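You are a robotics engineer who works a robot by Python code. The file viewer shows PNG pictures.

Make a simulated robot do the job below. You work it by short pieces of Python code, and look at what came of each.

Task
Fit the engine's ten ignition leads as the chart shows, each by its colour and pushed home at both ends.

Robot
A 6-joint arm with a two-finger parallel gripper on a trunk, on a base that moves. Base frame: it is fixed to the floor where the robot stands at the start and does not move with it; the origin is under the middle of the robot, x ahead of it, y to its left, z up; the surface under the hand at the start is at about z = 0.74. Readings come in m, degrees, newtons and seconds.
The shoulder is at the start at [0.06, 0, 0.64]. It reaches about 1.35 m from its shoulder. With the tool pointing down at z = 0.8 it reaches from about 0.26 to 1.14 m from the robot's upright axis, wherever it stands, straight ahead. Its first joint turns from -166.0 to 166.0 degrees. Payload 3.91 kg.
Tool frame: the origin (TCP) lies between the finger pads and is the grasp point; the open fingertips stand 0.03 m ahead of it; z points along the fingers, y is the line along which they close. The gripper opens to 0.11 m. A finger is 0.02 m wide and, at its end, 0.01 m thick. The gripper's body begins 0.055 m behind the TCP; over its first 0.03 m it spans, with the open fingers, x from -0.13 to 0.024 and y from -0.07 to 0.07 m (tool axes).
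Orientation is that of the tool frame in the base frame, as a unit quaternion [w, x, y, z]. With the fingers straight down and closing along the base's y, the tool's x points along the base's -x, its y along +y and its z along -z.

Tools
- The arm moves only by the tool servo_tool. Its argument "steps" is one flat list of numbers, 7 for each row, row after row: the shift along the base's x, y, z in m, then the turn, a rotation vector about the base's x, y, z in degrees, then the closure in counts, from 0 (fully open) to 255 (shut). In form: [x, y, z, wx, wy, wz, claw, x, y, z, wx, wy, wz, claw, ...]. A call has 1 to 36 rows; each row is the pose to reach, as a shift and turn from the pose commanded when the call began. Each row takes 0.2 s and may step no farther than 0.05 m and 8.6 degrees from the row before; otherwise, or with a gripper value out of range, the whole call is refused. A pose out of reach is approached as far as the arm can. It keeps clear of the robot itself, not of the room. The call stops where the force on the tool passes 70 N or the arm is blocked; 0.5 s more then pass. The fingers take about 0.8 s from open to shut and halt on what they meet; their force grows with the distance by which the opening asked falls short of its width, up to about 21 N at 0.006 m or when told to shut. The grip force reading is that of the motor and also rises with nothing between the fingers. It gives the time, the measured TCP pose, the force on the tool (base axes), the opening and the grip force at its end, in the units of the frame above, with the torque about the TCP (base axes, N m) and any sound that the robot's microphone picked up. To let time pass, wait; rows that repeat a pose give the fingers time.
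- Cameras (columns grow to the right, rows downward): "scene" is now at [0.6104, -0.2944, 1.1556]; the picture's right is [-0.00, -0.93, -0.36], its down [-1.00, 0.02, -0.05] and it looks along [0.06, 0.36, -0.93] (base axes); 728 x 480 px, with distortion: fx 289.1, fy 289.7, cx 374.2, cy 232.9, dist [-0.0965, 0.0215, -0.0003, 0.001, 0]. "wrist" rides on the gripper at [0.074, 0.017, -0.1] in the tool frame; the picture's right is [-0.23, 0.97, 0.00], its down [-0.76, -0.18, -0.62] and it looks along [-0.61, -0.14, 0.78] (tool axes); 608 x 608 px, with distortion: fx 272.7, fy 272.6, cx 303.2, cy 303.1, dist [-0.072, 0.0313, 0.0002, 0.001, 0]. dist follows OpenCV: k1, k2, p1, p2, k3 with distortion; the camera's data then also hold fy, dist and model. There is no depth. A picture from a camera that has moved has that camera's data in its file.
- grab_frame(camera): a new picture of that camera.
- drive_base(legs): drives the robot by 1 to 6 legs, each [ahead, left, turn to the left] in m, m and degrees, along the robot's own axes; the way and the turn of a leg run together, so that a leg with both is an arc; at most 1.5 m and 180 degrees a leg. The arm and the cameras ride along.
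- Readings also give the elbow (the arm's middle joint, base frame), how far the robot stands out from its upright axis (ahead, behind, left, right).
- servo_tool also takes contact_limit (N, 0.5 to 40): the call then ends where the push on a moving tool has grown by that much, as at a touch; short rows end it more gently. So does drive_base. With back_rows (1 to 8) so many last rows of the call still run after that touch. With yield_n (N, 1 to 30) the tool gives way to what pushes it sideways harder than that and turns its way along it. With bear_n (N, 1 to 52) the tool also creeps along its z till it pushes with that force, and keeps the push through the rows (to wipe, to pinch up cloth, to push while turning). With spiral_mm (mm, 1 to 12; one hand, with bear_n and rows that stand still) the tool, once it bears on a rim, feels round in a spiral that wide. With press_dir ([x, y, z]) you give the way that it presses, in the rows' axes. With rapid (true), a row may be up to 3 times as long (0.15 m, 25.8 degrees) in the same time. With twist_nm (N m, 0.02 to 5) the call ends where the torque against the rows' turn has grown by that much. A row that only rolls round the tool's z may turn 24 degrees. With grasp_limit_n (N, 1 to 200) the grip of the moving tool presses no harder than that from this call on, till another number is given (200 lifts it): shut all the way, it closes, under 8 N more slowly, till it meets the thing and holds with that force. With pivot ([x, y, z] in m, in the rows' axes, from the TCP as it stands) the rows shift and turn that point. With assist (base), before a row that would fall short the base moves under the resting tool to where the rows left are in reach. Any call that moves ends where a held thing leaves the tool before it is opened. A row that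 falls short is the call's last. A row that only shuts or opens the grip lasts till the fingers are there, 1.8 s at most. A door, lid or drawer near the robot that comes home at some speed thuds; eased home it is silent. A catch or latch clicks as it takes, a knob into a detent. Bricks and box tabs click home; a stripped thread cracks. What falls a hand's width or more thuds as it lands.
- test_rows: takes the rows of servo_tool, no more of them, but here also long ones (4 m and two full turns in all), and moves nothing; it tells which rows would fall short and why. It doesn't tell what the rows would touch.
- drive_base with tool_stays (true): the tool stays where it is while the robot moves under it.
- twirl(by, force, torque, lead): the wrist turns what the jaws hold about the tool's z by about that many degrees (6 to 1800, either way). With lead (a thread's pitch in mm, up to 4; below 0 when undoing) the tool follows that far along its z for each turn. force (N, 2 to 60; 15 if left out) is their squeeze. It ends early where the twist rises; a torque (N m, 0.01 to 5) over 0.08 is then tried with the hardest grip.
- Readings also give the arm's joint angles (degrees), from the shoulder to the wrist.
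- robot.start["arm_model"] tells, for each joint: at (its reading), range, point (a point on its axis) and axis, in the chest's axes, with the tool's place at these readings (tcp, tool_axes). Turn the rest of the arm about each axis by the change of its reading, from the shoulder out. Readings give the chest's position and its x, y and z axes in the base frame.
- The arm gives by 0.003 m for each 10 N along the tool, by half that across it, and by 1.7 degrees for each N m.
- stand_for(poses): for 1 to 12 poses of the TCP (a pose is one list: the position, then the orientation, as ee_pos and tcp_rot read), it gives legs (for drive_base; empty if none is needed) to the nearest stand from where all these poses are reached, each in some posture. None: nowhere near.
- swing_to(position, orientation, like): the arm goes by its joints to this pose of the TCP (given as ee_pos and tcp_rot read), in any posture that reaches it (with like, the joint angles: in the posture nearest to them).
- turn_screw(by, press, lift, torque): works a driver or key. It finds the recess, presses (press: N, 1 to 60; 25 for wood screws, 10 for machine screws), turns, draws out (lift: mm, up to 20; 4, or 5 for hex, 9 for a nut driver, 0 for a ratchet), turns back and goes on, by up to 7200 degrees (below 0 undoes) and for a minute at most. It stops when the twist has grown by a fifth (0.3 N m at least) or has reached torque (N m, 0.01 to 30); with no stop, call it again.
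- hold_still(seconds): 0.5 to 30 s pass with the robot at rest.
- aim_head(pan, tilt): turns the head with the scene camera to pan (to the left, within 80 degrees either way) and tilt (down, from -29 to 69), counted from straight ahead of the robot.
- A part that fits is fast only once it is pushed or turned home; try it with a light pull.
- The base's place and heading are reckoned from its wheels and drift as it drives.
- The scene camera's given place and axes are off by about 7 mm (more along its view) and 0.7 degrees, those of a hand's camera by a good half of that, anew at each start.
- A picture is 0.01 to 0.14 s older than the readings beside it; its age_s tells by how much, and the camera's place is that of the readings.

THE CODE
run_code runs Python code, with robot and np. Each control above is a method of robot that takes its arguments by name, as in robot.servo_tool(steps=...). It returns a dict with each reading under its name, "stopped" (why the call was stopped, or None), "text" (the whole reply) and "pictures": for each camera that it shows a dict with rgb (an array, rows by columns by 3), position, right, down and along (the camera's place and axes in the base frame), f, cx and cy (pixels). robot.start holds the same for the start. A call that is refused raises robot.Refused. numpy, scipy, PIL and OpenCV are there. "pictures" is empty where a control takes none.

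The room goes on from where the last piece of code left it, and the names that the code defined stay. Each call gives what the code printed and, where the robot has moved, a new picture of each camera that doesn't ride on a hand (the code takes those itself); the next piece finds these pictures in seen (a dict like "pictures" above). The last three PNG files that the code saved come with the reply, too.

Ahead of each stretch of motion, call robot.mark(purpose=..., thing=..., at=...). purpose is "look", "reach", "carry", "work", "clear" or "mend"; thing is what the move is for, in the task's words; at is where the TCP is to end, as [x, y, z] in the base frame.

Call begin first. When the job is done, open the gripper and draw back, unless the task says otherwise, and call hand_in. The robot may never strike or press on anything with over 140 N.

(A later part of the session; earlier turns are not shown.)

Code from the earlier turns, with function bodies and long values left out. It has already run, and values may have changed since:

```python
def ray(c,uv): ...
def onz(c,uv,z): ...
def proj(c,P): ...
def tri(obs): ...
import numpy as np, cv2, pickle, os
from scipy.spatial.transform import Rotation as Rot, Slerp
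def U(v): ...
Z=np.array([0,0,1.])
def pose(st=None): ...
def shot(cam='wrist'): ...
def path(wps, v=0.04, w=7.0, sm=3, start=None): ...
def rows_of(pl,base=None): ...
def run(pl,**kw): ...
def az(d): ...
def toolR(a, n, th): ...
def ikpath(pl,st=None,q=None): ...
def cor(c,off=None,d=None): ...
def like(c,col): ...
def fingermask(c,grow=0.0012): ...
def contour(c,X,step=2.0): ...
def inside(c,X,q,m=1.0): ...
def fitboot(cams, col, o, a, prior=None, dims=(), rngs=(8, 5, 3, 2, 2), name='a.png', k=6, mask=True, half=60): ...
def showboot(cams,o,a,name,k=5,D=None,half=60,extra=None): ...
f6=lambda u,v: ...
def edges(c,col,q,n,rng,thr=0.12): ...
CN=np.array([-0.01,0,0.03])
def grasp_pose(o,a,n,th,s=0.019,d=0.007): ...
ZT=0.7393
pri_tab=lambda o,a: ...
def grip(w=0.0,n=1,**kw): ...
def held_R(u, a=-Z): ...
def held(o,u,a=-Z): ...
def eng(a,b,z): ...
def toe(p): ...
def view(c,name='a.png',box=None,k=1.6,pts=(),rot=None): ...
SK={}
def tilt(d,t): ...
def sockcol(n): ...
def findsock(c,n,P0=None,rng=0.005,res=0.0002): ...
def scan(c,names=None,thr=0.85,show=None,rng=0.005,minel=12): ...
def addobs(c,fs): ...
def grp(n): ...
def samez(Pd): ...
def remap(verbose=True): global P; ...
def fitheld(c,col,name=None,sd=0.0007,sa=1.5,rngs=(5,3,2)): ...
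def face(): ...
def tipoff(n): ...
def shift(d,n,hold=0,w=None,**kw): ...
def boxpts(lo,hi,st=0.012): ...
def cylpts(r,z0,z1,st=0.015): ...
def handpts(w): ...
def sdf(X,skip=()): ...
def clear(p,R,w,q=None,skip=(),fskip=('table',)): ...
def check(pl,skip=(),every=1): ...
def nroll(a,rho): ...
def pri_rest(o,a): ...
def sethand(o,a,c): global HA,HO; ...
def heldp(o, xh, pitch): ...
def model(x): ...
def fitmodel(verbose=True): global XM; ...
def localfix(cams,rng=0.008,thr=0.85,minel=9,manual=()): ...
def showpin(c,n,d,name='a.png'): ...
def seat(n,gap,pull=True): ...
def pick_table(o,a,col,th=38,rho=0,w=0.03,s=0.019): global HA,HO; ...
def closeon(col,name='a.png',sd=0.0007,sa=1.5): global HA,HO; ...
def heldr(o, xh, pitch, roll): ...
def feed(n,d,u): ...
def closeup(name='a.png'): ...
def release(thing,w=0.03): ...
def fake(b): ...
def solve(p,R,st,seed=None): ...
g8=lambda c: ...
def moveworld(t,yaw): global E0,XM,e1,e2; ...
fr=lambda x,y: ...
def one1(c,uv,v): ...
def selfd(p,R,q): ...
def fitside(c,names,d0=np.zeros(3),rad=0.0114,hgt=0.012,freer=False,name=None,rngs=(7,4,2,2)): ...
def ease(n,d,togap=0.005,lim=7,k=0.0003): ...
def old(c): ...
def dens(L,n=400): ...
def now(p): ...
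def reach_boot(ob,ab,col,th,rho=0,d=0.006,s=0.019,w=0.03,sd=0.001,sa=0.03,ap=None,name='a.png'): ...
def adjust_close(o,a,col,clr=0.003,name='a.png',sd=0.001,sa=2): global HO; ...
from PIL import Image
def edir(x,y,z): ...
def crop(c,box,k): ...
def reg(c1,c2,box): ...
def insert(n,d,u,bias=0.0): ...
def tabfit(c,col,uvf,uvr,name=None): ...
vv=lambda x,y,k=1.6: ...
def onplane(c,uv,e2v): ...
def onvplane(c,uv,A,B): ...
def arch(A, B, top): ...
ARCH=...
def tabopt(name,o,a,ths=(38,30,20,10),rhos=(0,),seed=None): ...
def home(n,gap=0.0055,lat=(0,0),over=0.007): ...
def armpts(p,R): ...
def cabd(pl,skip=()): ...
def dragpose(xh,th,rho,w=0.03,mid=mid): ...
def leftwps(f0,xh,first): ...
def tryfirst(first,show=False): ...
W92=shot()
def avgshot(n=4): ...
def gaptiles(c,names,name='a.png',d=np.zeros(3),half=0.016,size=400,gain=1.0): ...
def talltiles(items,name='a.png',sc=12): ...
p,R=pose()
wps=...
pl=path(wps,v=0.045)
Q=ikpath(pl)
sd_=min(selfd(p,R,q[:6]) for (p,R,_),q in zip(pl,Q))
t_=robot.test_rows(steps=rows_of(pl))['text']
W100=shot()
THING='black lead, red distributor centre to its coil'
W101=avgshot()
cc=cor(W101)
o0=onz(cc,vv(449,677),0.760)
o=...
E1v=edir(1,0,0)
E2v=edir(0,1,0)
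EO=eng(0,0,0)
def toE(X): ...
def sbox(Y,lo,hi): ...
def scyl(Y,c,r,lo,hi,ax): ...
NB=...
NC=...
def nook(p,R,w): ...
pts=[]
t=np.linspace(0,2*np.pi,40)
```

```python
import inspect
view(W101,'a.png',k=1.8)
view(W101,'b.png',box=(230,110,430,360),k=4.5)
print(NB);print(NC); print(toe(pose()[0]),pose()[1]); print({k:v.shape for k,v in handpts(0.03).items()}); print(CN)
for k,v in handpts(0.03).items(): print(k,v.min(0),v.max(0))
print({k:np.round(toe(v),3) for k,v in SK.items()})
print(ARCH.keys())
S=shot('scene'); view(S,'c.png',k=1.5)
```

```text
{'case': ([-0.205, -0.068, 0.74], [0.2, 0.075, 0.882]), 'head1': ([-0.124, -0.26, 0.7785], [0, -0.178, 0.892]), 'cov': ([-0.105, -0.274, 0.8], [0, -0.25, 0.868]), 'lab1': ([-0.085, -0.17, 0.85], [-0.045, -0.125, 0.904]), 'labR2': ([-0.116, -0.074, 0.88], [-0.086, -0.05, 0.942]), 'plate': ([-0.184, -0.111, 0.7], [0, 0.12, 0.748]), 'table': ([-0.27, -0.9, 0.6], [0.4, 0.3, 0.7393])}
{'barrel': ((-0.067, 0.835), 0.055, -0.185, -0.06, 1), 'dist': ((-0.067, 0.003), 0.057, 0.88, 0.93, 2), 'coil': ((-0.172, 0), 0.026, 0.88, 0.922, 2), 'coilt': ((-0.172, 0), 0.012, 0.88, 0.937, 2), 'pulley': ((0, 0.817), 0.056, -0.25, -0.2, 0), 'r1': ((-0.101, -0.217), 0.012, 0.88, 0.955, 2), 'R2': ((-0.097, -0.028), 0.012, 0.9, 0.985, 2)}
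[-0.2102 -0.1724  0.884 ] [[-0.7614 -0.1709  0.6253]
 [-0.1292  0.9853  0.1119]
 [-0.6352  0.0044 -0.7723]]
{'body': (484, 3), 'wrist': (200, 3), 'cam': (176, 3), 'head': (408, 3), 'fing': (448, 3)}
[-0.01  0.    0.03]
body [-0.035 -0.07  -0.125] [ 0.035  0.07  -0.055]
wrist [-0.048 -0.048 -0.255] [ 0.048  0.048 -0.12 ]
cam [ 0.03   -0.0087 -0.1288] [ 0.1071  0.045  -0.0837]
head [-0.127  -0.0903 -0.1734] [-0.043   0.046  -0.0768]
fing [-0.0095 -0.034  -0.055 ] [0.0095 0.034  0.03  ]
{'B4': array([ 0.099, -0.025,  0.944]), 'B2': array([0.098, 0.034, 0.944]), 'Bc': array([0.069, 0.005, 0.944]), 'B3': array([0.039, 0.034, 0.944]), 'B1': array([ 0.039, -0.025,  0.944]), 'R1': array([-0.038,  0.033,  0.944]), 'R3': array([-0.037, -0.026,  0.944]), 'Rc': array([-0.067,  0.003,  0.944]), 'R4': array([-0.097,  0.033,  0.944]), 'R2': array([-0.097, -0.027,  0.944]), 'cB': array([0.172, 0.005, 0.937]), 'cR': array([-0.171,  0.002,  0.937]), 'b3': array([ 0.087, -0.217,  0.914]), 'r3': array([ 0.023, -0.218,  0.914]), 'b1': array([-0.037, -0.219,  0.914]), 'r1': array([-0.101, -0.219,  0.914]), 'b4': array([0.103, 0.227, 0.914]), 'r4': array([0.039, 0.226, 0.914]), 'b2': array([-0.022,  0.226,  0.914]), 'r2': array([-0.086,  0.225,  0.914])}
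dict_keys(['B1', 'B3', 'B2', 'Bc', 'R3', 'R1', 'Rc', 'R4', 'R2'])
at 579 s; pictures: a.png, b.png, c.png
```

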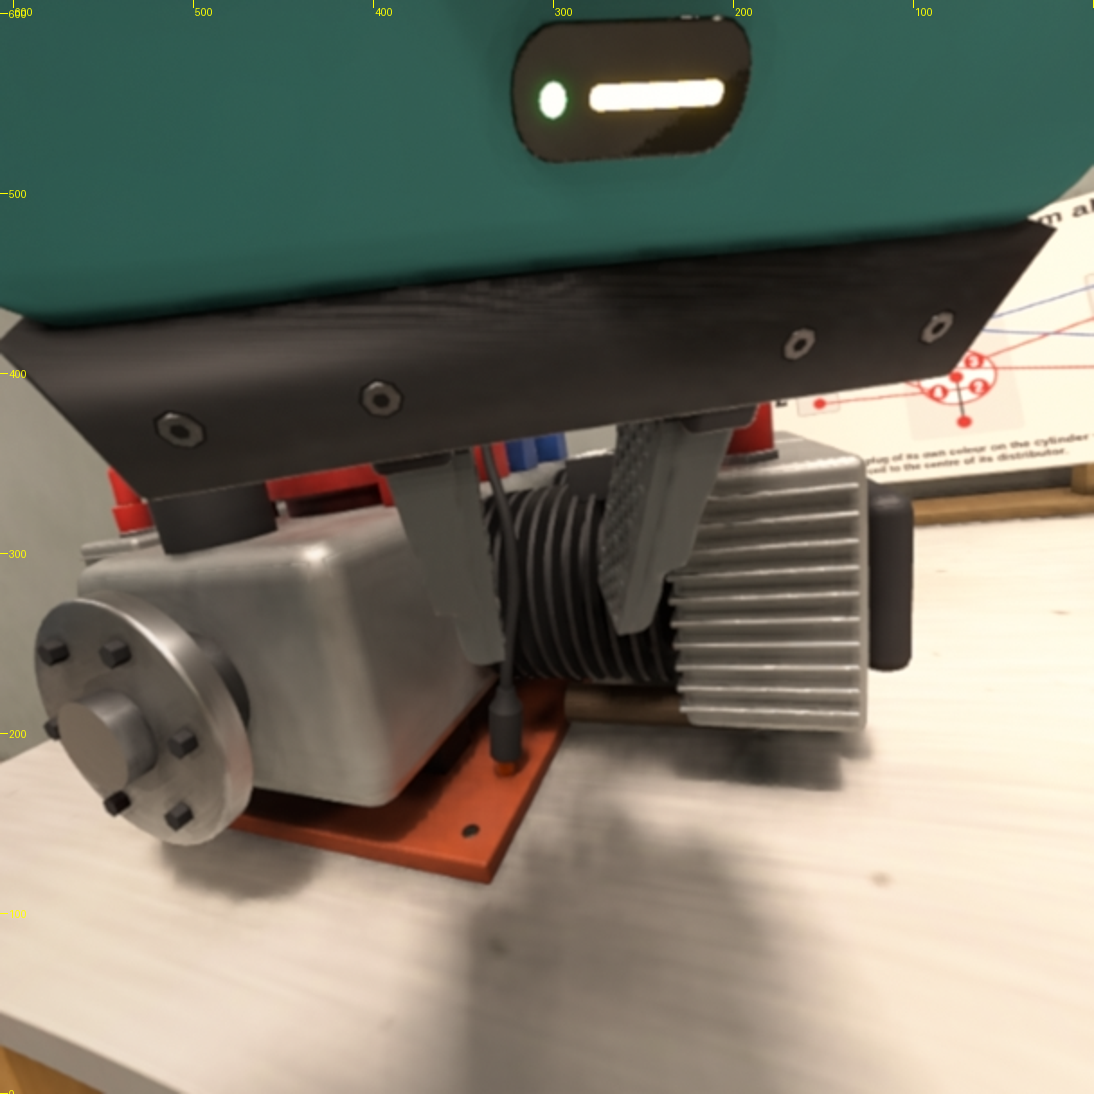

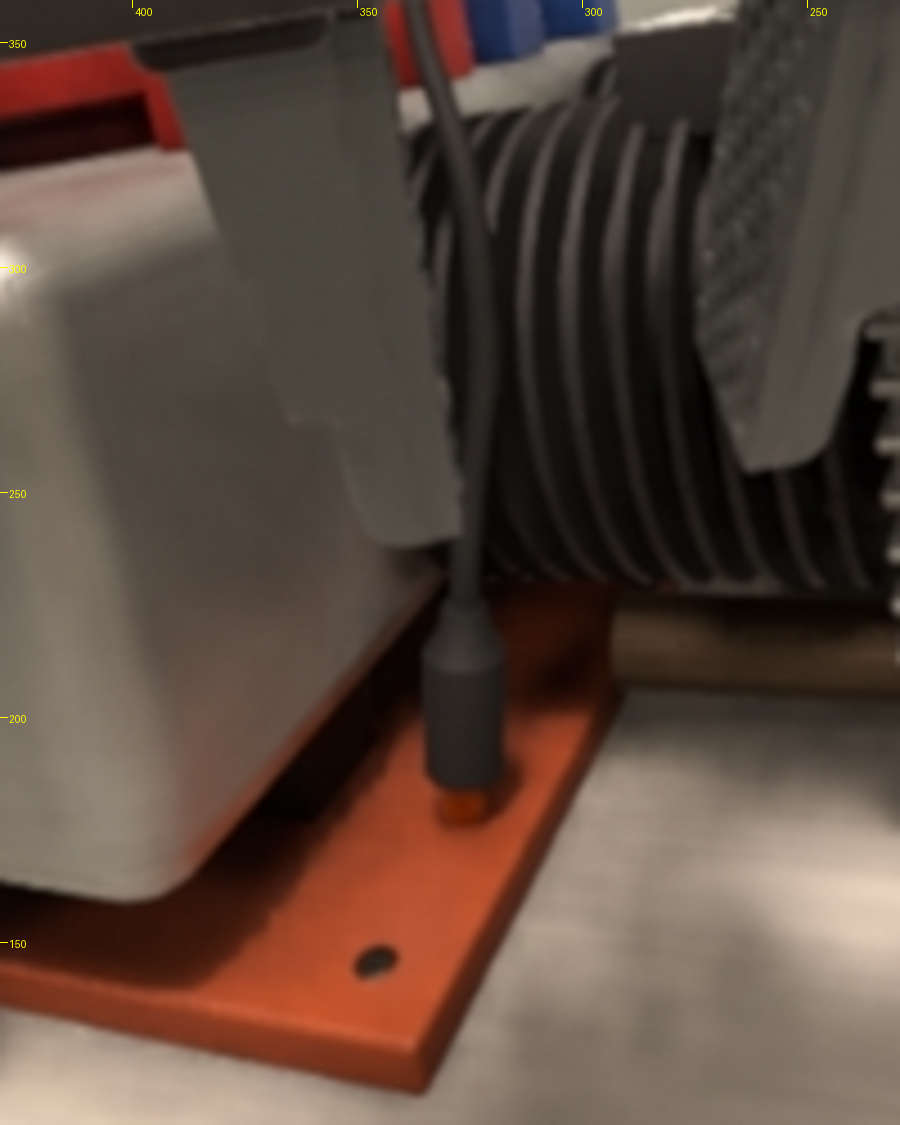

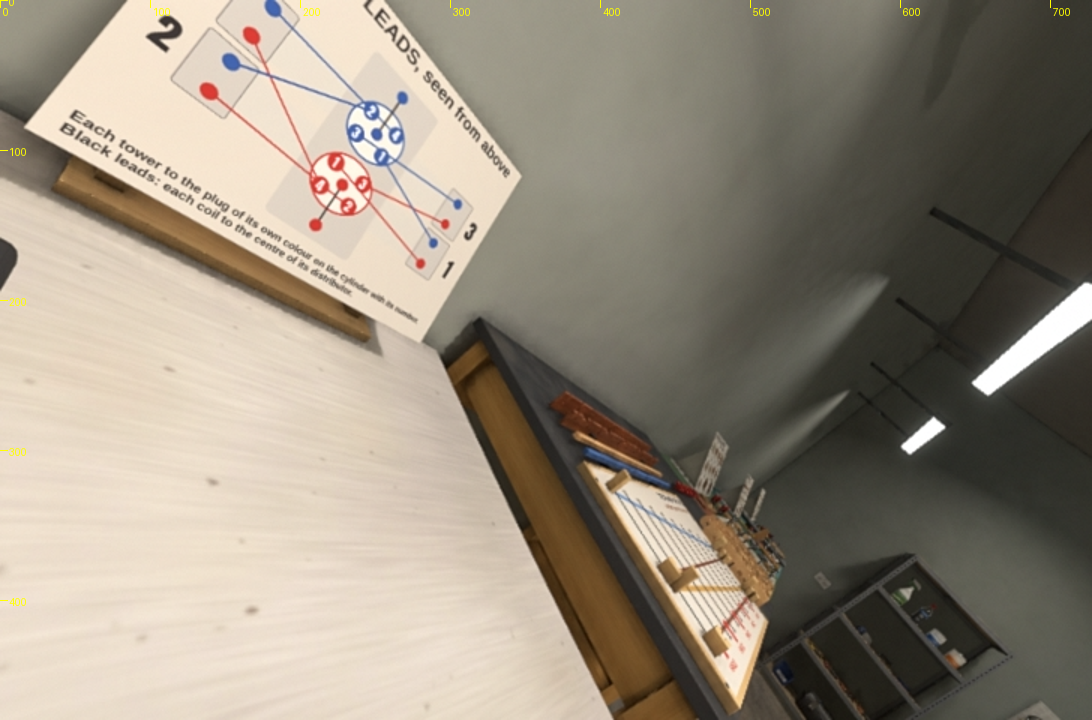

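```python
NB['case']=([-0.197,-0.068,0.74],[0.2,0.075,0.889])
cc=cor(W101)
def ray_e2(uv,e1):
    # point on the pixel ray with engine coordinate e1
    p0=onz(cc,uv,0.748) if False else None
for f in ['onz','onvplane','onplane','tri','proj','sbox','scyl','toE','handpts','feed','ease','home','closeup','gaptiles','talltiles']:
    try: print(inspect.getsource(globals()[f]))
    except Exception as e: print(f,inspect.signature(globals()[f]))
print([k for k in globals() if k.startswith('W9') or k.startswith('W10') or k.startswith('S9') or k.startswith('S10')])
```

```text
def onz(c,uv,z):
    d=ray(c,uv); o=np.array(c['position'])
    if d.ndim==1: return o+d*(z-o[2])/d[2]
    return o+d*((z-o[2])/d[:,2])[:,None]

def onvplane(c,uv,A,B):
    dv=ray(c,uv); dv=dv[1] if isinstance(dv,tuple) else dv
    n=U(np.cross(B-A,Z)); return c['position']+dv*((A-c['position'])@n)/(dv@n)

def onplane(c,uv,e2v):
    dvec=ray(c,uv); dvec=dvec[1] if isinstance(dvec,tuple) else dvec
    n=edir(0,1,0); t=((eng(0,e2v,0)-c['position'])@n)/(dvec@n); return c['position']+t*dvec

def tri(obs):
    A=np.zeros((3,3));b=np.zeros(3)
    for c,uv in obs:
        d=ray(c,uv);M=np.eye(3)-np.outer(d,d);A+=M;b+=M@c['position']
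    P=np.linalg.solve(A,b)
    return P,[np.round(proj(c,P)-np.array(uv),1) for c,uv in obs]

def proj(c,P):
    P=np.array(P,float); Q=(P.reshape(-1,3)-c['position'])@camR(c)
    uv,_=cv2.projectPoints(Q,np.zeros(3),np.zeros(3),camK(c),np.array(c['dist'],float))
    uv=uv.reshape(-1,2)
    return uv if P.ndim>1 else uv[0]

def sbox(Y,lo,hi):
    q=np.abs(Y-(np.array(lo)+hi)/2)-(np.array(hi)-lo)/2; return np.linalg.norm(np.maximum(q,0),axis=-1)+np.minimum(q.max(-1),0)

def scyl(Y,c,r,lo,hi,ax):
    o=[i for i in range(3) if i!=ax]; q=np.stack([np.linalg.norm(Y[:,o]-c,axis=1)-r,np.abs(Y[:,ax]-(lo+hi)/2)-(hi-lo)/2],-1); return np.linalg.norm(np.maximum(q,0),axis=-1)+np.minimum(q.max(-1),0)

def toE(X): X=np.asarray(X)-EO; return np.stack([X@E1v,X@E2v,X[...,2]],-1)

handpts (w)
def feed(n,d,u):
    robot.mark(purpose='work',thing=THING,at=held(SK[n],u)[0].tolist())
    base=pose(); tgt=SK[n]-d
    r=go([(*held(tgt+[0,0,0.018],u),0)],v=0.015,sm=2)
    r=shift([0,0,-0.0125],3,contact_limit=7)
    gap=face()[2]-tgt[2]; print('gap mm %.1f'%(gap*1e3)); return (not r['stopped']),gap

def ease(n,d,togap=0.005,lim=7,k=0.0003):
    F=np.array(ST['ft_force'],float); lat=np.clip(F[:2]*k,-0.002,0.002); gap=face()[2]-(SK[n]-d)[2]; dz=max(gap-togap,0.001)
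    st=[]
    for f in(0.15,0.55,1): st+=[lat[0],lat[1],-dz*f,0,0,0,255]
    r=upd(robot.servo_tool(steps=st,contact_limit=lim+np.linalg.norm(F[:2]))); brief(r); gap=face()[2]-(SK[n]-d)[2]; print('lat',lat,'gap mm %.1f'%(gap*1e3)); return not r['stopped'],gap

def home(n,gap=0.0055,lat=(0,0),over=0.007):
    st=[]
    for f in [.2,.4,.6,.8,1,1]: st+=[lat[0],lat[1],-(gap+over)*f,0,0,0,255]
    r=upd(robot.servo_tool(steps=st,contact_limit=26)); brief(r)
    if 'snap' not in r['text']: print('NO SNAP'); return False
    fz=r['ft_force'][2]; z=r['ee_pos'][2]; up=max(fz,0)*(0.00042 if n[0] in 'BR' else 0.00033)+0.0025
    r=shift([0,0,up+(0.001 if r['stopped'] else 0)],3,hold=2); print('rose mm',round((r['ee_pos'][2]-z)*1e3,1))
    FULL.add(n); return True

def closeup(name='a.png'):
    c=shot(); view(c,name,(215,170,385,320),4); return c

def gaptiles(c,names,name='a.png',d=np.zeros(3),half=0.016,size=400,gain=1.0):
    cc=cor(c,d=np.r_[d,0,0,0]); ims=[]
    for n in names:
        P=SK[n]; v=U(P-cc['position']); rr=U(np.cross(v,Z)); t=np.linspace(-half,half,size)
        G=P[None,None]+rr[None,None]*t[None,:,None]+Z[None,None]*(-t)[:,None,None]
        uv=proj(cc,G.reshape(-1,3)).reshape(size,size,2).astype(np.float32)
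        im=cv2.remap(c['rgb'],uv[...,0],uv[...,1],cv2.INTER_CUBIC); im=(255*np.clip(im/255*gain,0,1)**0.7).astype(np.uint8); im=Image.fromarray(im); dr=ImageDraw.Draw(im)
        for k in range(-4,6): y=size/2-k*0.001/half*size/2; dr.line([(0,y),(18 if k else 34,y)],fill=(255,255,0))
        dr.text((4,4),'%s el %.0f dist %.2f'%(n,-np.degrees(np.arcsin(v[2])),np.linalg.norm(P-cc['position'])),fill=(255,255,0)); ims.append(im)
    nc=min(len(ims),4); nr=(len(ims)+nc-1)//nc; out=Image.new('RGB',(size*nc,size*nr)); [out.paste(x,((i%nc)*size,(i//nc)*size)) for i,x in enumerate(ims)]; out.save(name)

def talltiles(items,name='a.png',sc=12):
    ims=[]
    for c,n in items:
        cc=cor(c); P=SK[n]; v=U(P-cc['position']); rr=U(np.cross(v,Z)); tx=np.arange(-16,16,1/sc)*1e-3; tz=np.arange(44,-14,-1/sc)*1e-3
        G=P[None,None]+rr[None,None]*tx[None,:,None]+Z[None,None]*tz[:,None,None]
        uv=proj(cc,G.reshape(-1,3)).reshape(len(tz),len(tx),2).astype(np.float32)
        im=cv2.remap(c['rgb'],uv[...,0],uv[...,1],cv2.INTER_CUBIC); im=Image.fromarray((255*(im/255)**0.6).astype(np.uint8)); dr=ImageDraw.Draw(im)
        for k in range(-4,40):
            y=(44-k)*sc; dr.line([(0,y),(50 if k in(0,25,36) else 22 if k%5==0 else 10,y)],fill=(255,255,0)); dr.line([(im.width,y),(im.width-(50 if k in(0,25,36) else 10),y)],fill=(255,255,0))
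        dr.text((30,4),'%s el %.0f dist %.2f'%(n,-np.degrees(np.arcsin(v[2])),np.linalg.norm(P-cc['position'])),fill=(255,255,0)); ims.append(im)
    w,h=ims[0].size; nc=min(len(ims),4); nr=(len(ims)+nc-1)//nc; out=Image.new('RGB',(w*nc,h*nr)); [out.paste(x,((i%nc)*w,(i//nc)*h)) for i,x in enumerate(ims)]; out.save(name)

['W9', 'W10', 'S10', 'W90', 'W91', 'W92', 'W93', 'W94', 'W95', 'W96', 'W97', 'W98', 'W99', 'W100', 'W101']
at 579 s; pictures: none, as the robot has not moved
```

```python
for k in ['W98','W99','W100','W101']:
    c=globals()[k]; print(k,np.round(toe(c['position']),3),np.round(c['along'],2))
ims=[view(globals()[k],'t.png',k=1.1) for k in ['W97','W98','W99','W100']]
out=Image.new('RGB',(ims[0].width*2,ims[0].height*2)); [out.paste(x,((i%2)*x.width,(i//2)*x.height)) for i,x in enumerate(ims)]; out.save('a.png')
```

```text
W98 [-0.067  0.366  0.913] [-0.08 -0.97  0.24]
W99 [-0.067  0.366  0.91 ] [-0.08 -0.97  0.24]
W100 [-0.067  0.368  0.911] [-0.07 -0.97  0.24]
W101 [-0.322 -0.218  0.914] [ 0.97  0.02 -0.22]
at 579 s; pictures: t.png, a.png
```

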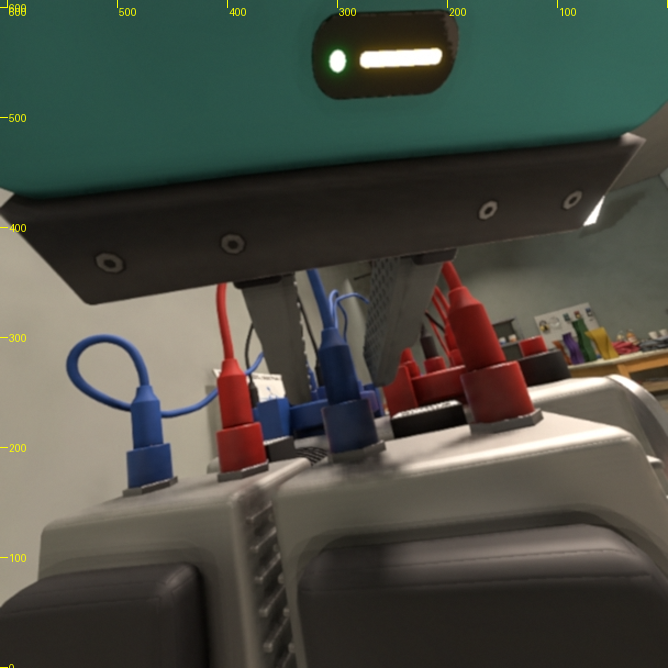

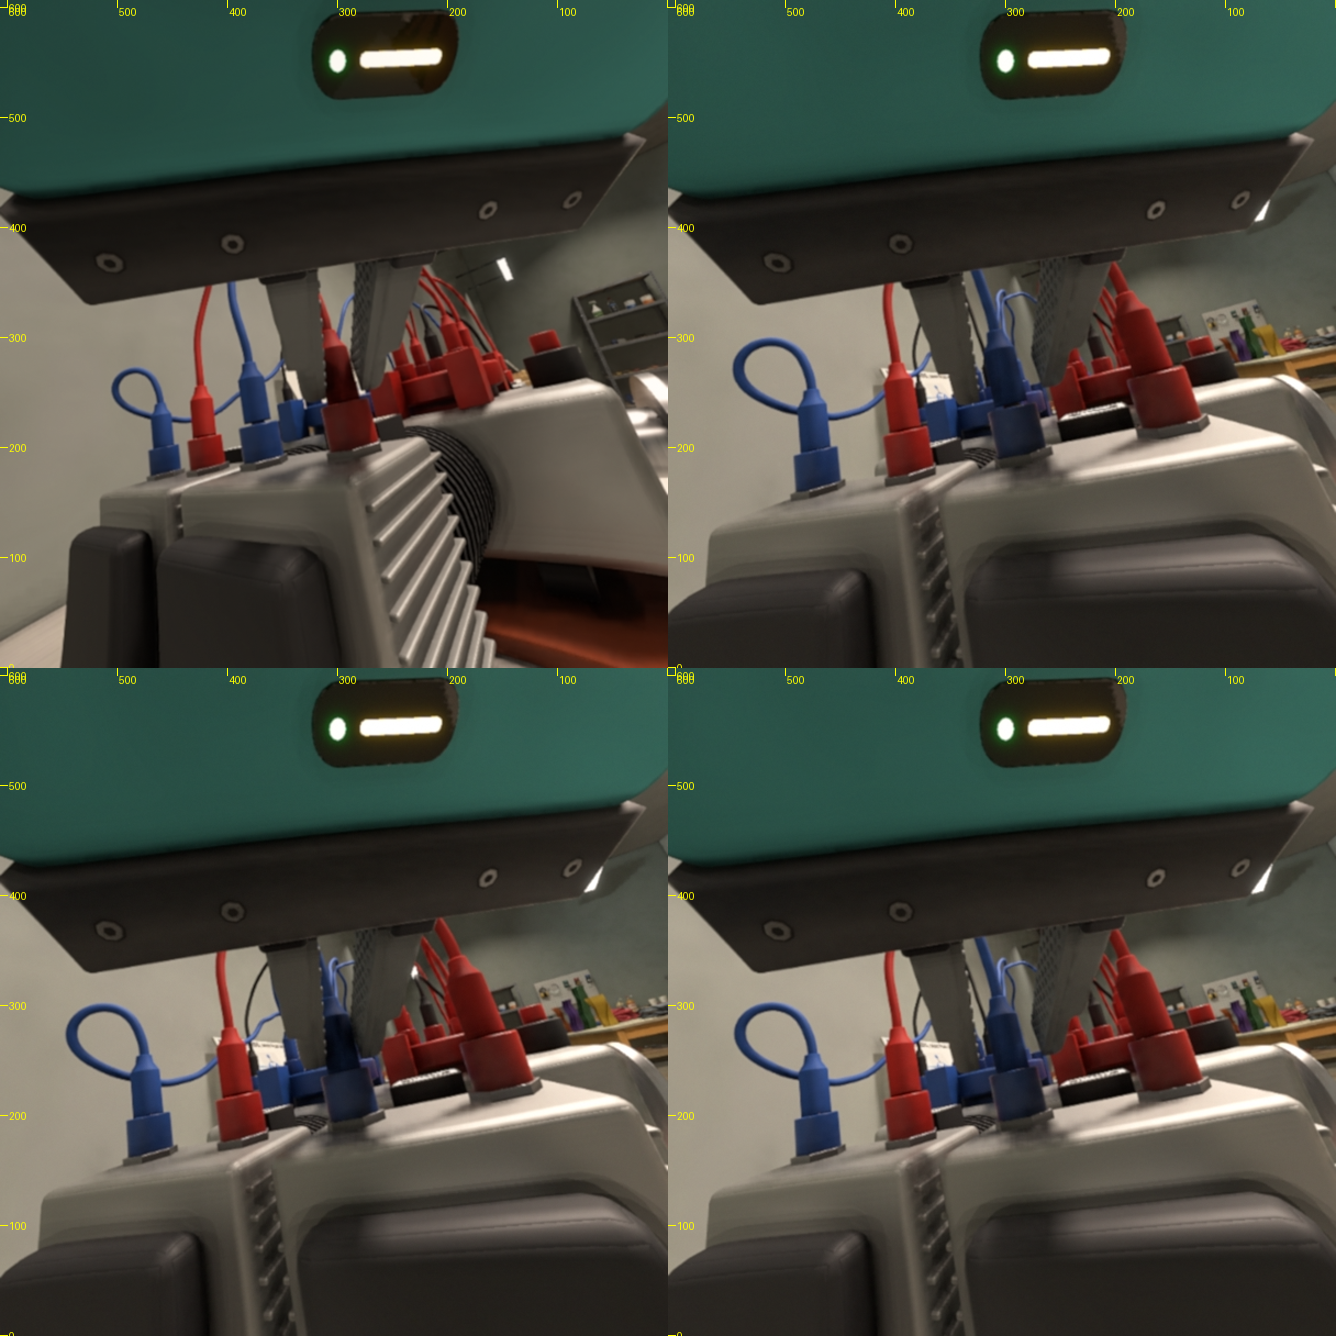

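```python
cc=cor(W101)
def one1(c,uv,e1):
    d=ray(c,uv); t=(e1-toe(c['position'])[0])/(d@E1v); return c['position']+t*d
for uv in [(326.5,177),(326,225),(323.5,255),(322,285),(322.5,303),(325,320),(332,340),(338,358)]:
    print(uv,[np.round(toe(one1(cc,uv,e1)),3) for e1 in(-0.12,-0.128,-0.136)])
CAB=np.array([toe(one1(cc,uv,e1)) for uv,e1 in [((326,225),-0.127),((323.5,255),-0.127),((322,285),-0.126),((322.5,303),-0.125),((325,320),-0.123),((332,340),-0.12),((338,358),-0.115)]])
def cabat(z): return eng(np.interp(z,CAB[:,2],CAB[:,0]),np.interp(z,CAB[:,2],CAB[:,1]),z)
def pinch(z,u,t,zt=0.021,roll=0):
    R=toolR(az(u),Z,-t)
    if roll: R=Rot.from_rotvec(az(u)*np.radians(roll)).as_matrix()@R
    return cabat(z)-R[:,2]*zt,R
from scipy.spatial.transform import Rotation as Rot
for z in(0.82,0.835,0.85,0.865,0.88):
    res=[]
    for u in range(170,235,5):
        for t in (20,25,30,35,40,45,50,55):
            for roll in(-10,0,10):
                p,R=pinch(z,u,t,roll=roll); o=nook(p,R,0.018); m=min(v[0] for k,v in o.items() if k!='fing'); res.append((round(m,4),u,t,roll,o['fing'],min(o.items(),key=lambda kv:kv[1][0]+(kv[0]=='fing'))))
    res.sort(key=lambda r:-r[0]); print(z,np.round(toe(cabat(z)),3)); [print('  ',r) for r in res[:4]]
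    print('  roll0',[r for r in res if r[3]==0][:3])
```

```text
(326.5, 177) [array([-0.12 , -0.088,  0.738]), array([-0.128, -0.093,  0.745]), array([-0.136, -0.098,  0.752])]
(326, 225) [array([-0.12 , -0.099,  0.792]), array([-0.128, -0.104,  0.796]), array([-0.136, -0.109,  0.801])]
(323.5, 255) [array([-0.12 , -0.108,  0.822]), array([-0.128, -0.112,  0.825]), array([-0.136, -0.116,  0.829])]
(322, 285) [array([-0.12 , -0.114,  0.849]), array([-0.128, -0.118,  0.852]), array([-0.136, -0.122,  0.854])]
(322.5, 303) [array([-0.12 , -0.117,  0.865]), array([-0.128, -0.121,  0.867]), array([-0.136, -0.125,  0.869])]
(325, 320) [array([-0.12 , -0.117,  0.879]), array([-0.128, -0.121,  0.88 ]), array([-0.136, -0.125,  0.882])]
(332, 340) [array([-0.12 , -0.114,  0.896]), array([-0.128, -0.118,  0.897]), array([-0.136, -0.122,  0.897])]
(338, 358) [array([-0.12 , -0.112,  0.911]), array([-0.128, -0.116,  0.911]), array([-0.136, -0.12 ,  0.911])]
0.82 [-0.127 -0.11   0.82 ]
   (0.0102, 190, 55, 10, (-0.0148, 'barrel'), ('body', (0.0102, 'case')))
   (0.0092, 190, 55, 0, (-0.0143, 'barrel'), ('body', (0.0092, 'head1')))
   (0.0091, 195, 55, 10, (-0.0156, 'barrel'), ('body', (0.0091, 'head1')))
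   (0.0078, 195, 50, 10, (-0.0156, 'barrel'), ('body', (0.0078, 'head1')))
  roll0 [(0.0092, 190, 55, 0, (-0.0143, 'barrel'), ('body', (0.0092, 'head1'))), (0.0043, 190, 50, 0, (-0.0141, 'barrel'), ('body', (0.0043, 'head1'))), (0.0039, 185, 55, 0, (-0.0133, 'barrel'), ('body', (0.0039, 'case')))]
0.835 [-0.127 -0.114  0.835]
   (0.0151, 195, 55, 10, (-0.0165, 'barrel'), ('body', (0.0151, 'head1')))
   (0.0124, 195, 50, 10, (-0.0169, 'barrel'), ('body', (0.0124, 'case')))
   (0.0121, 190, 55, 10, (-0.0157, 'barrel'), ('body', (0.0121, 'case')))
   (0.0108, 190, 55, 0, (-0.0165, 'barrel'), ('body', (0.0108, 'head1')))
  roll0 [(0.0108, 190, 55, 0, (-0.0165, 'barrel'), ('body', (0.0108, 'head1'))), (0.0106, 190, 50, 0, (-0.0167, 'barrel'), ('body', (0.0106, 'head1'))), (0.0105, 185, 55, 0, (-0.0155, 'barrel'), ('body', (0.0105, 'case')))]
0.85 [-0.126 -0.117  0.85 ]
   (0.0215, 195, 55, 10, (-0.0121, 'barrel'), ('body', (0.0215, 'head1')))
   (0.0208, 200, 35, 10, (-0.0152, 'barrel'), ('body', (0.0208, 'case')))
   (0.0205, 200, 30, 10, (-0.0156, 'barrel'), ('body', (0.0205, 'case')))
   (0.0203, 195, 50, 10, (-0.0128, 'barrel'), ('body', (0.0203, 'case')))
  roll0 [(0.0197, 185, 55, 0, (-0.0123, 'barrel'), ('body', (0.0197, 'case'))), (0.0194, 180, 20, 0, (-0.0131, 'barrel'), ('head', (0.0194, 'r1'))), (0.018, 185, 25, 0, (-0.0143, 'barrel'), ('head', (0.018, 'r1')))]
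0.865 [-0.125 -0.119  0.865]
   (0.0265, 190, 25, 10, (-0.0078, 'barrel'), ('head', (0.0265, 'R2')))
   (0.026, 190, 30, 10, (-0.0072, 'barrel'), ('body', (0.026, 'case')))
   (0.0259, 185, 55, 0, (-0.0055, 'barrel'), ('head', (0.0259, 'r1')))
   (0.0256, 190, 55, 10, (-0.0053, 'barrel'), ('body', (0.0256, 'case')))
  roll0 [(0.0259, 185, 55, 0, (-0.0055, 'barrel'), ('head', (0.0259, 'r1'))), (0.025, 180, 45, 0, (-0.0057, 'barrel'), ('body', (0.025, 'case'))), (0.0247, 170, 35, 0, (-0.0048, 'barrel'), ('body', (0.0247, 'case')))]
0.88 [-0.123 -0.119  0.88 ]
   (0.0338, 170, 40, 0, (0.0042, 'barrel'), ('body', (0.0338, 'r1')))
   (0.0338, 170, 50, -10, (0.003, 'barrel'), ('head', (0.0338, 'r1')))
   (0.0325, 175, 55, -10, (0.0019, 'barrel'), ('head', (0.0325, 'r1')))
   (0.0312, 185, 35, 10, (0.0036, 'barrel'), ('body', (0.0312, 'r1')))
  roll0 [(0.0338, 170, 40, 0, (0.0042, 'barrel'), ('body', (0.0338, 'r1'))), (0.0307, 175, 45, 0, (0.0038, 'barrel'), ('body', (0.0307, 'case'))), (0.0294, 180, 50, 0, (0.0026, 'barrel'), ('body', (0.0294, 'r1')))]
at 579 s; pictures: none, as the robot has not moved
```

```python
def iktest(p,R,w=0.02):
    pl=path([(p,R,w)],v=0.04); q=ikpath(pl); return q[-1]
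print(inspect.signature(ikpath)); 
for u in (170,180,190,200,210):
    for t in (30,40):
        p,R=pinch(0.883,u,t,0.02); q=iktest(p,R); o=nook(p,R,0.022)
        ph=SK['cR']+[0,0,0.135]-R[:,2]*0.02; qh=iktest(ph,R)
        print(u,t,'pinch',np.round(q,0),selfd(p,R,q[:6]),o['fing'],o['body'],o['head'],o['cam']); print('      high',np.round(qh,0),selfd(ph,R,qh[:6])); cabd([(ph,R,0.01)])
    for th in (35,45):
        pg,Rg=grasp_pose(SK['cR'],-Z,az(u),th,d=0.006); q=iktest(pg,Rg); print('   boot grasp',th,np.round(q,0),selfd(pg,Rg,q[:6]),nook(pg,Rg,0.03)); cabd([(pg,Rg,0.03)])
for n in ['Rc','R2','R4','R1','R3']: print(n,np.round(toE(ARCH[n][::max(1,len(ARCH[n])//10)]),3).tolist())
```

```text
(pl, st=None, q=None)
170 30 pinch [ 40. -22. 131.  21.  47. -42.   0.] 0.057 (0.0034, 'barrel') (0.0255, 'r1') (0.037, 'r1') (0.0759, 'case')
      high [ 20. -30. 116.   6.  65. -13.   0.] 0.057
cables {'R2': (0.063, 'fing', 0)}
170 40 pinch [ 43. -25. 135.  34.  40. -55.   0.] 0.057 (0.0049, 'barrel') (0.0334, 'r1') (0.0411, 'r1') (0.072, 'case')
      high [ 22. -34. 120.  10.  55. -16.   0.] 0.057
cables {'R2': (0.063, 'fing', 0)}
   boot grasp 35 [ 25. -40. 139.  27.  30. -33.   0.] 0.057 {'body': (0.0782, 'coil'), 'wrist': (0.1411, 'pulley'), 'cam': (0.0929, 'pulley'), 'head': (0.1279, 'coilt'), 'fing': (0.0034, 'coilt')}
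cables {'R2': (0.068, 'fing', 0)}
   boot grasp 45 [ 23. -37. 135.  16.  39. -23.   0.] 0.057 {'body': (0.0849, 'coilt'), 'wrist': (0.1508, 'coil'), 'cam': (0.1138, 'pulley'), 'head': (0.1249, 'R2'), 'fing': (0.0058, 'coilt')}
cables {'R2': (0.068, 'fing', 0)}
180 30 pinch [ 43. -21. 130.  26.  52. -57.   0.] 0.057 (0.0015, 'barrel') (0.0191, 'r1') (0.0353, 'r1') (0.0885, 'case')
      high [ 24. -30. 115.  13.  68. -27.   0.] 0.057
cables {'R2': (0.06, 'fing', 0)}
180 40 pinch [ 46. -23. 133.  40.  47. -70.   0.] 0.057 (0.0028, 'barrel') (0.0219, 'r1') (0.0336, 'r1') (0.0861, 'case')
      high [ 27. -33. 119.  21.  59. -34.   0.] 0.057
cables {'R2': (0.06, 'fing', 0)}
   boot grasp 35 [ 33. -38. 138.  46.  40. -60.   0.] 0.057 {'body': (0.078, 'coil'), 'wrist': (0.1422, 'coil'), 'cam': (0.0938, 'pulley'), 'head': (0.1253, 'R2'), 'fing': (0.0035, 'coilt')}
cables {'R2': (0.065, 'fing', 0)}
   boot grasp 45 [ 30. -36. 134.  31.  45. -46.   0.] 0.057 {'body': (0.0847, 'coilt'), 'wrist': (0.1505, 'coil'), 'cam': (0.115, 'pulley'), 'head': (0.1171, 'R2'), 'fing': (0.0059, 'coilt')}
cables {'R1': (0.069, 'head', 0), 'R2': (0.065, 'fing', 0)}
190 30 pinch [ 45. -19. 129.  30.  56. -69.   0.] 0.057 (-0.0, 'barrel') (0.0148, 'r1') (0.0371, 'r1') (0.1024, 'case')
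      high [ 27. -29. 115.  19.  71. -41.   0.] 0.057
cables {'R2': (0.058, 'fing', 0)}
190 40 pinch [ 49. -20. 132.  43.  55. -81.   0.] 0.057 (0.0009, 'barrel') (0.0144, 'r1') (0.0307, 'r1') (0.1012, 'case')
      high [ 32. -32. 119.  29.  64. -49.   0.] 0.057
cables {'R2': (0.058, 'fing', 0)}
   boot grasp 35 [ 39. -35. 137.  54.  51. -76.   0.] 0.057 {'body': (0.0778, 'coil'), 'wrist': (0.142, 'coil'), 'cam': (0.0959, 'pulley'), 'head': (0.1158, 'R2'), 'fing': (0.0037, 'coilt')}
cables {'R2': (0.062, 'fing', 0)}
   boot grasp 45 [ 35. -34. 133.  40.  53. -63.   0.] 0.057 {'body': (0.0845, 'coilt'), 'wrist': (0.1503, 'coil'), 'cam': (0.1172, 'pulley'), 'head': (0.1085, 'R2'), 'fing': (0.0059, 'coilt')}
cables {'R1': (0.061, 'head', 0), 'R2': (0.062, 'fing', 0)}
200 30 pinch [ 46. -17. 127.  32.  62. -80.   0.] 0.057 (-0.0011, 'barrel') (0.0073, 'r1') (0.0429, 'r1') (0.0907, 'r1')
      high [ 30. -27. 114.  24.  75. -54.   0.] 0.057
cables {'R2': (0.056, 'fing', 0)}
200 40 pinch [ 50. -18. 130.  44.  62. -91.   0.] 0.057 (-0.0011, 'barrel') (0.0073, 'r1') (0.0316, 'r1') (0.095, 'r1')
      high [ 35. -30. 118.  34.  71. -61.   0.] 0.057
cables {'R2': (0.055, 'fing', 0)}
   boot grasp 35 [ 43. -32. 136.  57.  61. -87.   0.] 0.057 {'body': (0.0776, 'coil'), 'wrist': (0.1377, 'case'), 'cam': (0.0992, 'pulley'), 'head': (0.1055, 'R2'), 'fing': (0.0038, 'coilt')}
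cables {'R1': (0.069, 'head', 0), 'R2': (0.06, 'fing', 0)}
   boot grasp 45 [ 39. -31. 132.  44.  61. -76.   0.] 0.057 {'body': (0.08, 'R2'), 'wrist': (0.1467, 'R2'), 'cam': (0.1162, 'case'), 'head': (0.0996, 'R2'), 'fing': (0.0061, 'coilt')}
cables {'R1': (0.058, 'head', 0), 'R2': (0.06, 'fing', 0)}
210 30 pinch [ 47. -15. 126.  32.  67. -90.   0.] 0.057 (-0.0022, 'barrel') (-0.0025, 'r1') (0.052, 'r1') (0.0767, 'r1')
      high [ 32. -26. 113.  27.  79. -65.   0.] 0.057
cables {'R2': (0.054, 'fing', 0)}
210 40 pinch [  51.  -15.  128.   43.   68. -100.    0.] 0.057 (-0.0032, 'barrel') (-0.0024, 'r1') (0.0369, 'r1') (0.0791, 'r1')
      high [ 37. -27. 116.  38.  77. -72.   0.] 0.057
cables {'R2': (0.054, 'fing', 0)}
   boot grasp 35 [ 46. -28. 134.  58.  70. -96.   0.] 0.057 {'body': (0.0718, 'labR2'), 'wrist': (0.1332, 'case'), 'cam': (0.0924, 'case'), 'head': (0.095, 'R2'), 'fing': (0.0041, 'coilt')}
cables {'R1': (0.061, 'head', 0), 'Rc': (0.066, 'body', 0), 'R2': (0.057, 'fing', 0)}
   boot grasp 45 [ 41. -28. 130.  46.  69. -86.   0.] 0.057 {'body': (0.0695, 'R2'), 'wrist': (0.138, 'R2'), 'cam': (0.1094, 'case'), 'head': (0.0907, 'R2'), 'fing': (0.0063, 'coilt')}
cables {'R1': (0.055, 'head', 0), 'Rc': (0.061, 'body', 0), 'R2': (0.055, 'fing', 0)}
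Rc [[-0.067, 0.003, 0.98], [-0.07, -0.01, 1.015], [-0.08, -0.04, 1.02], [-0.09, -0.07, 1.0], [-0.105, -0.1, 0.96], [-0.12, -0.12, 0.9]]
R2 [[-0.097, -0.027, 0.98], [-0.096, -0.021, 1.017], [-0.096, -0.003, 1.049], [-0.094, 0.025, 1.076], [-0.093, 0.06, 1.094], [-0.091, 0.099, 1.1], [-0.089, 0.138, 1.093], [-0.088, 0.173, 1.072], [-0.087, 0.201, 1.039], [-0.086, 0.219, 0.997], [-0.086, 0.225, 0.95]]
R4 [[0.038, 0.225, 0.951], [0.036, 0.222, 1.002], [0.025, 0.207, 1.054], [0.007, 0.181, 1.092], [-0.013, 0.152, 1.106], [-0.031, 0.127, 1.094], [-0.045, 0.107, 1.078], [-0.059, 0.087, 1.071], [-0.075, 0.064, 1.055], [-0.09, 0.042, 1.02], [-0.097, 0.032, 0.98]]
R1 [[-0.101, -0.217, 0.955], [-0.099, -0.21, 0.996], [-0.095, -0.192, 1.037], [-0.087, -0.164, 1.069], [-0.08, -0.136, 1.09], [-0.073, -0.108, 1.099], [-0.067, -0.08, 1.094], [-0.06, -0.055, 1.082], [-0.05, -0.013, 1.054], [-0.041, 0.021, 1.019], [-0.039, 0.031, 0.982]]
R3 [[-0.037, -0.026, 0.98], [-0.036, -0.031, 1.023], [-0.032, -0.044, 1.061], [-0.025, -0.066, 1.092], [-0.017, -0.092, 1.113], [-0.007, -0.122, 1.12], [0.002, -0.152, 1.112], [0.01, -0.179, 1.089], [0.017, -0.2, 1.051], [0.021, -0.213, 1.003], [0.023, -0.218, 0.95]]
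at 579 s; pictures: none, as the robot has not moved
```

```python
UU=176; TT=38
pp,Rp=pinch(0.883,UU,TT,0.02)
pre=pp+az(UU)*0.034+Z*0.006
pl=path([(pre,Rp,0.026)],v=0.03,sm=2)
print(len(pl)); print(min((min(v[0] for v in nook(p,R,w).values()),i) for i,(p,R,w) in enumerate(pl))); cabd(pl); check(pl)
robot.mark(purpose='reach',thing='cable of the black lead near its free end',at=pp.tolist())
r=run(pl)
W102=avgshot(); view(W102,'a.png',k=1.8,pts=[[eng(*x) for x in CAB]]); view(W102,'b.png',box=(200,60,420,360),k=4)
```

```text
4
(0.0306, 3)
cables {'B1': (0.065, 'head', 3), 'R1': (0.006, 'head', 2), 'Rc': (0.028, 'fing', 3)}
rows 4 clear {'body': (0.0519, 'r1', 3), 'wrist': (0.1152, 'r1', 3), 'cam': (0.1019, 'pulley', 3), 'head': (0.0556, 'r1', 2), 'fing': (0.0131, 'rheads', 3), 'arm': (0.1574, 'r1', 3)} | joint room [104.0, 58.0, 12.0, 121.0, 54.0, 84.0] ikerr 0.0000 max step 10.0 q end [49.0, -26.0, 134.0, 36.0, 49.0, -64.0]
t 580.7 stop None p [0.581, 0.1755, 0.9068] F [0.3, -0.8, 0.2] T [0.02, -0.06, 0.02] w 0.0261 0.0 q [48.8, -26.3, 0.0, 134.1, 35.6, 49.5, -64.3] out [0.439, 0.305, 0.305, 0.331]
  >> joints allow a turn about the tool's z of: [230.0, -100.0]
at 581 s; pictures: scene, a.png, b.png
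```

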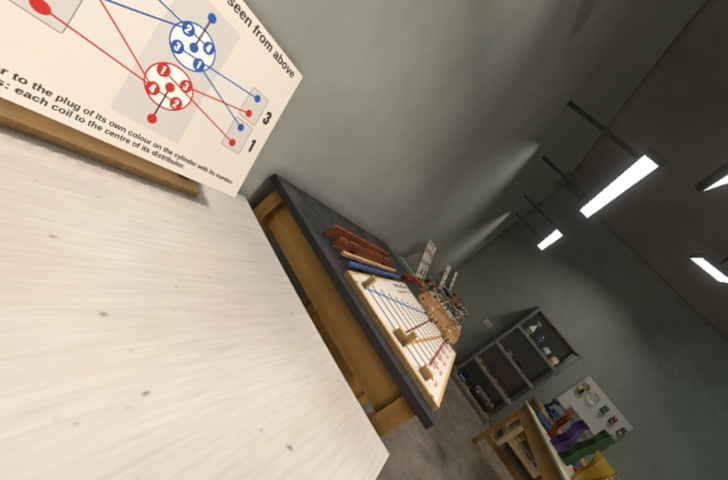

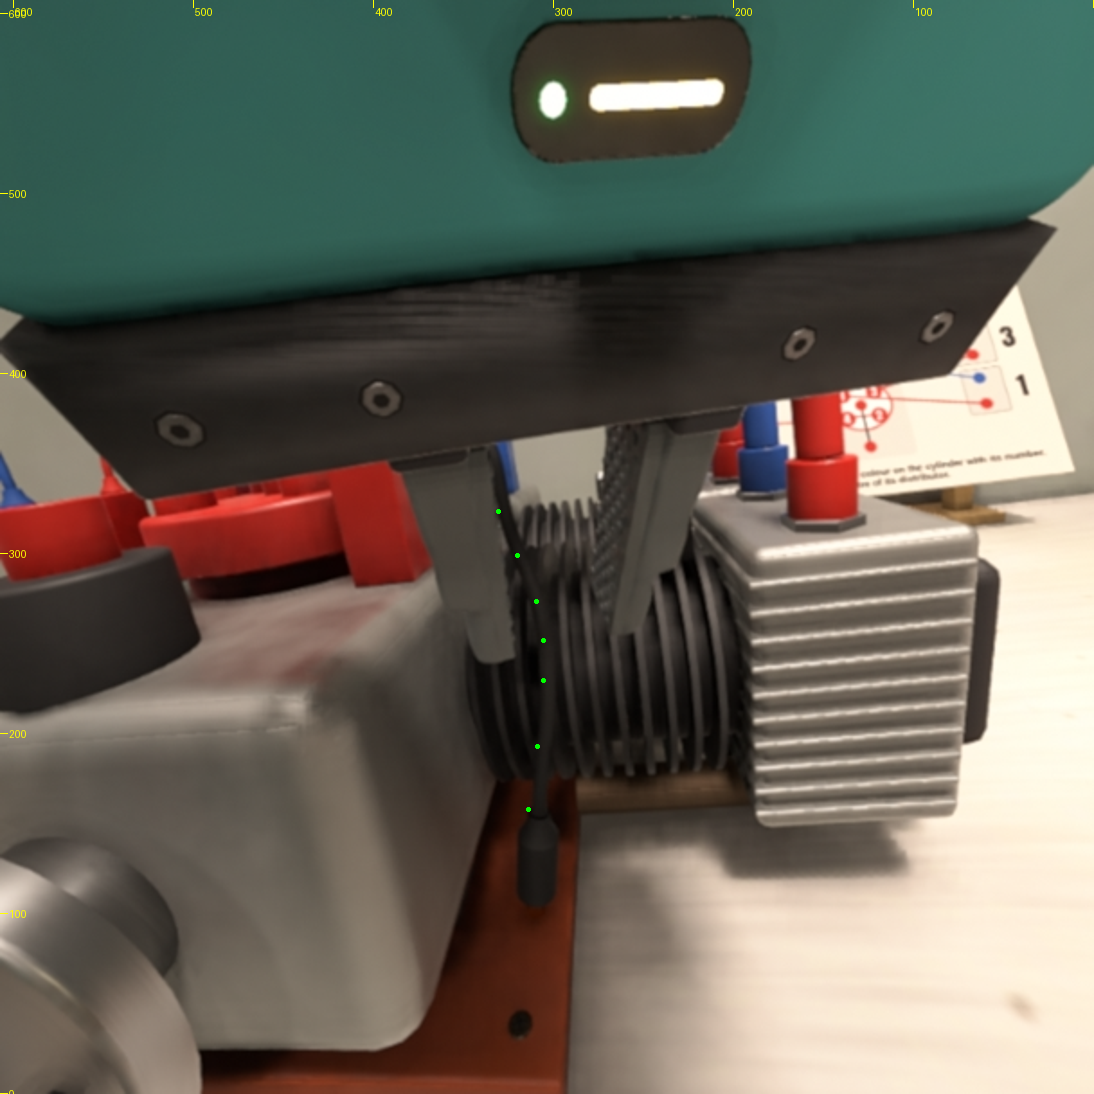

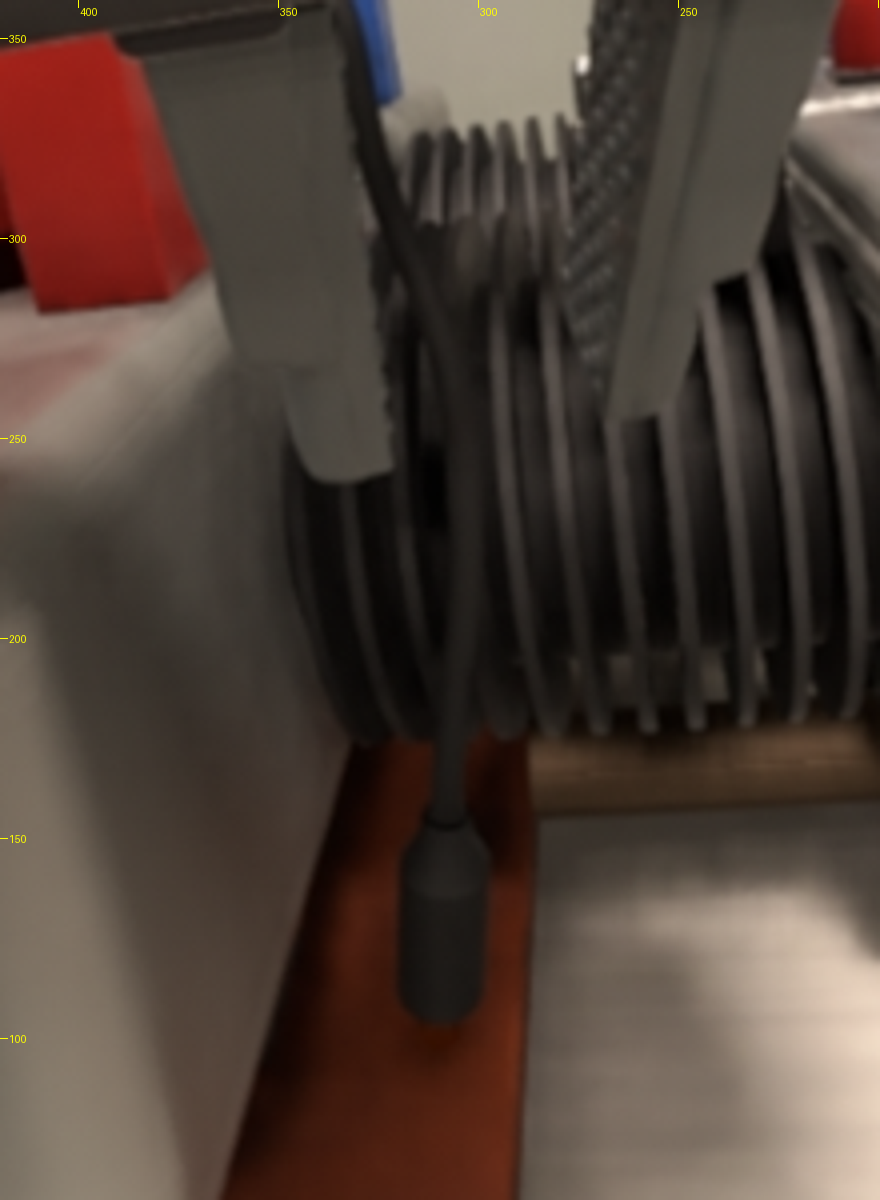

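```python
def v2(x,y,box,k): return (box[2]-x/k-0.5+0, box[3]-y/k-0.5)
b1=(230,110,430,360); b2=(200,60,420,360)
T1=np.array([v2(x,y,b1,4.5) for x,y in [(463,790),(463,655),(464,598),(470,520),(479,440),(484,360),(482,280),(470,215),(450,150),(432,85),(418,10)]])
T2=np.array([v2(x,y,b2,4) for x,y in [(442,1000),(445,880),(449,815),(452,730),(462,630),(467,530),(466,430),(458,370),(432,300),(398,220),(372,140),(357,70),(345,10)]])
from scipy.interpolate import interp1d
c1,c2=cor(W101),cor(W102)
def dens(T,n=300):
    s=np.r_[0,np.cumsum(np.linalg.norm(np.diff(T,axis=0),axis=1))]; return interp1d(s,T,axis=0,kind='quadratic')(np.linspace(0,s[-1],n))
D2=dens(T2); out=[]
for uv in T1:
    es=np.linspace(-0.16,-0.08,161); P=np.array([one1(c1,uv,e) for e in es]); d=np.linalg.norm(proj(c2,P)[:,None]-D2[None],axis=2).min(1); i=d.argmin(); out.append(toe(P[i])); print(np.round(uv,1),np.round(toe(P[i]),4),round(d[i],2))
for nm,a,b in [('rear',v2(464,598,b1,4.5),v2(449,815,b2,4)),('hole',v2(376,962,b1,4.5),(608-520/1.8-0.5,608-1024/1.8-0.5))]:
    P,e=tri([(c1,a),(c2,b)]); print(nm,np.round(toe(P),4),e)
```

```text
[326.6 183.9] [-0.137  -0.1004  0.7603] 4.75
[326.6 213.9] [-0.1405 -0.1086  0.7935] 0.15
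[326.4 226.6] [-0.14   -0.1109  0.8052] 0.24
[325.1 243.9] [-0.1365 -0.1132  0.8192] 0.15
[323.1 261.7] [-0.133  -0.1162  0.8334] 0.21
[321.9 279.5] [-0.131  -0.1191  0.848 ] 0.13
[322.4 297.3] [-0.1305 -0.1212  0.8626] 0.15
[325.1 311.7] [-0.134  -0.1229  0.8751] 0.1
[329.5 326.2] [-0.135  -0.1218  0.8866] 0.11
[333.5 340.6] [-0.129  -0.1176  0.8973] 0.14
[336.6 357.3] [-0.1205 -0.1131  0.9101] 0.25
rear [-0.1388 -0.1106  0.8049] [array([-0.4,  0.4]), array([ 0.4, -0.6])]
hole [-0.1747 -0.1008  0.7547] [array([-0.8,  0.8]), array([ 0.9, -1.6])]
at 581 s; pictures: none, as the robot has not moved
```

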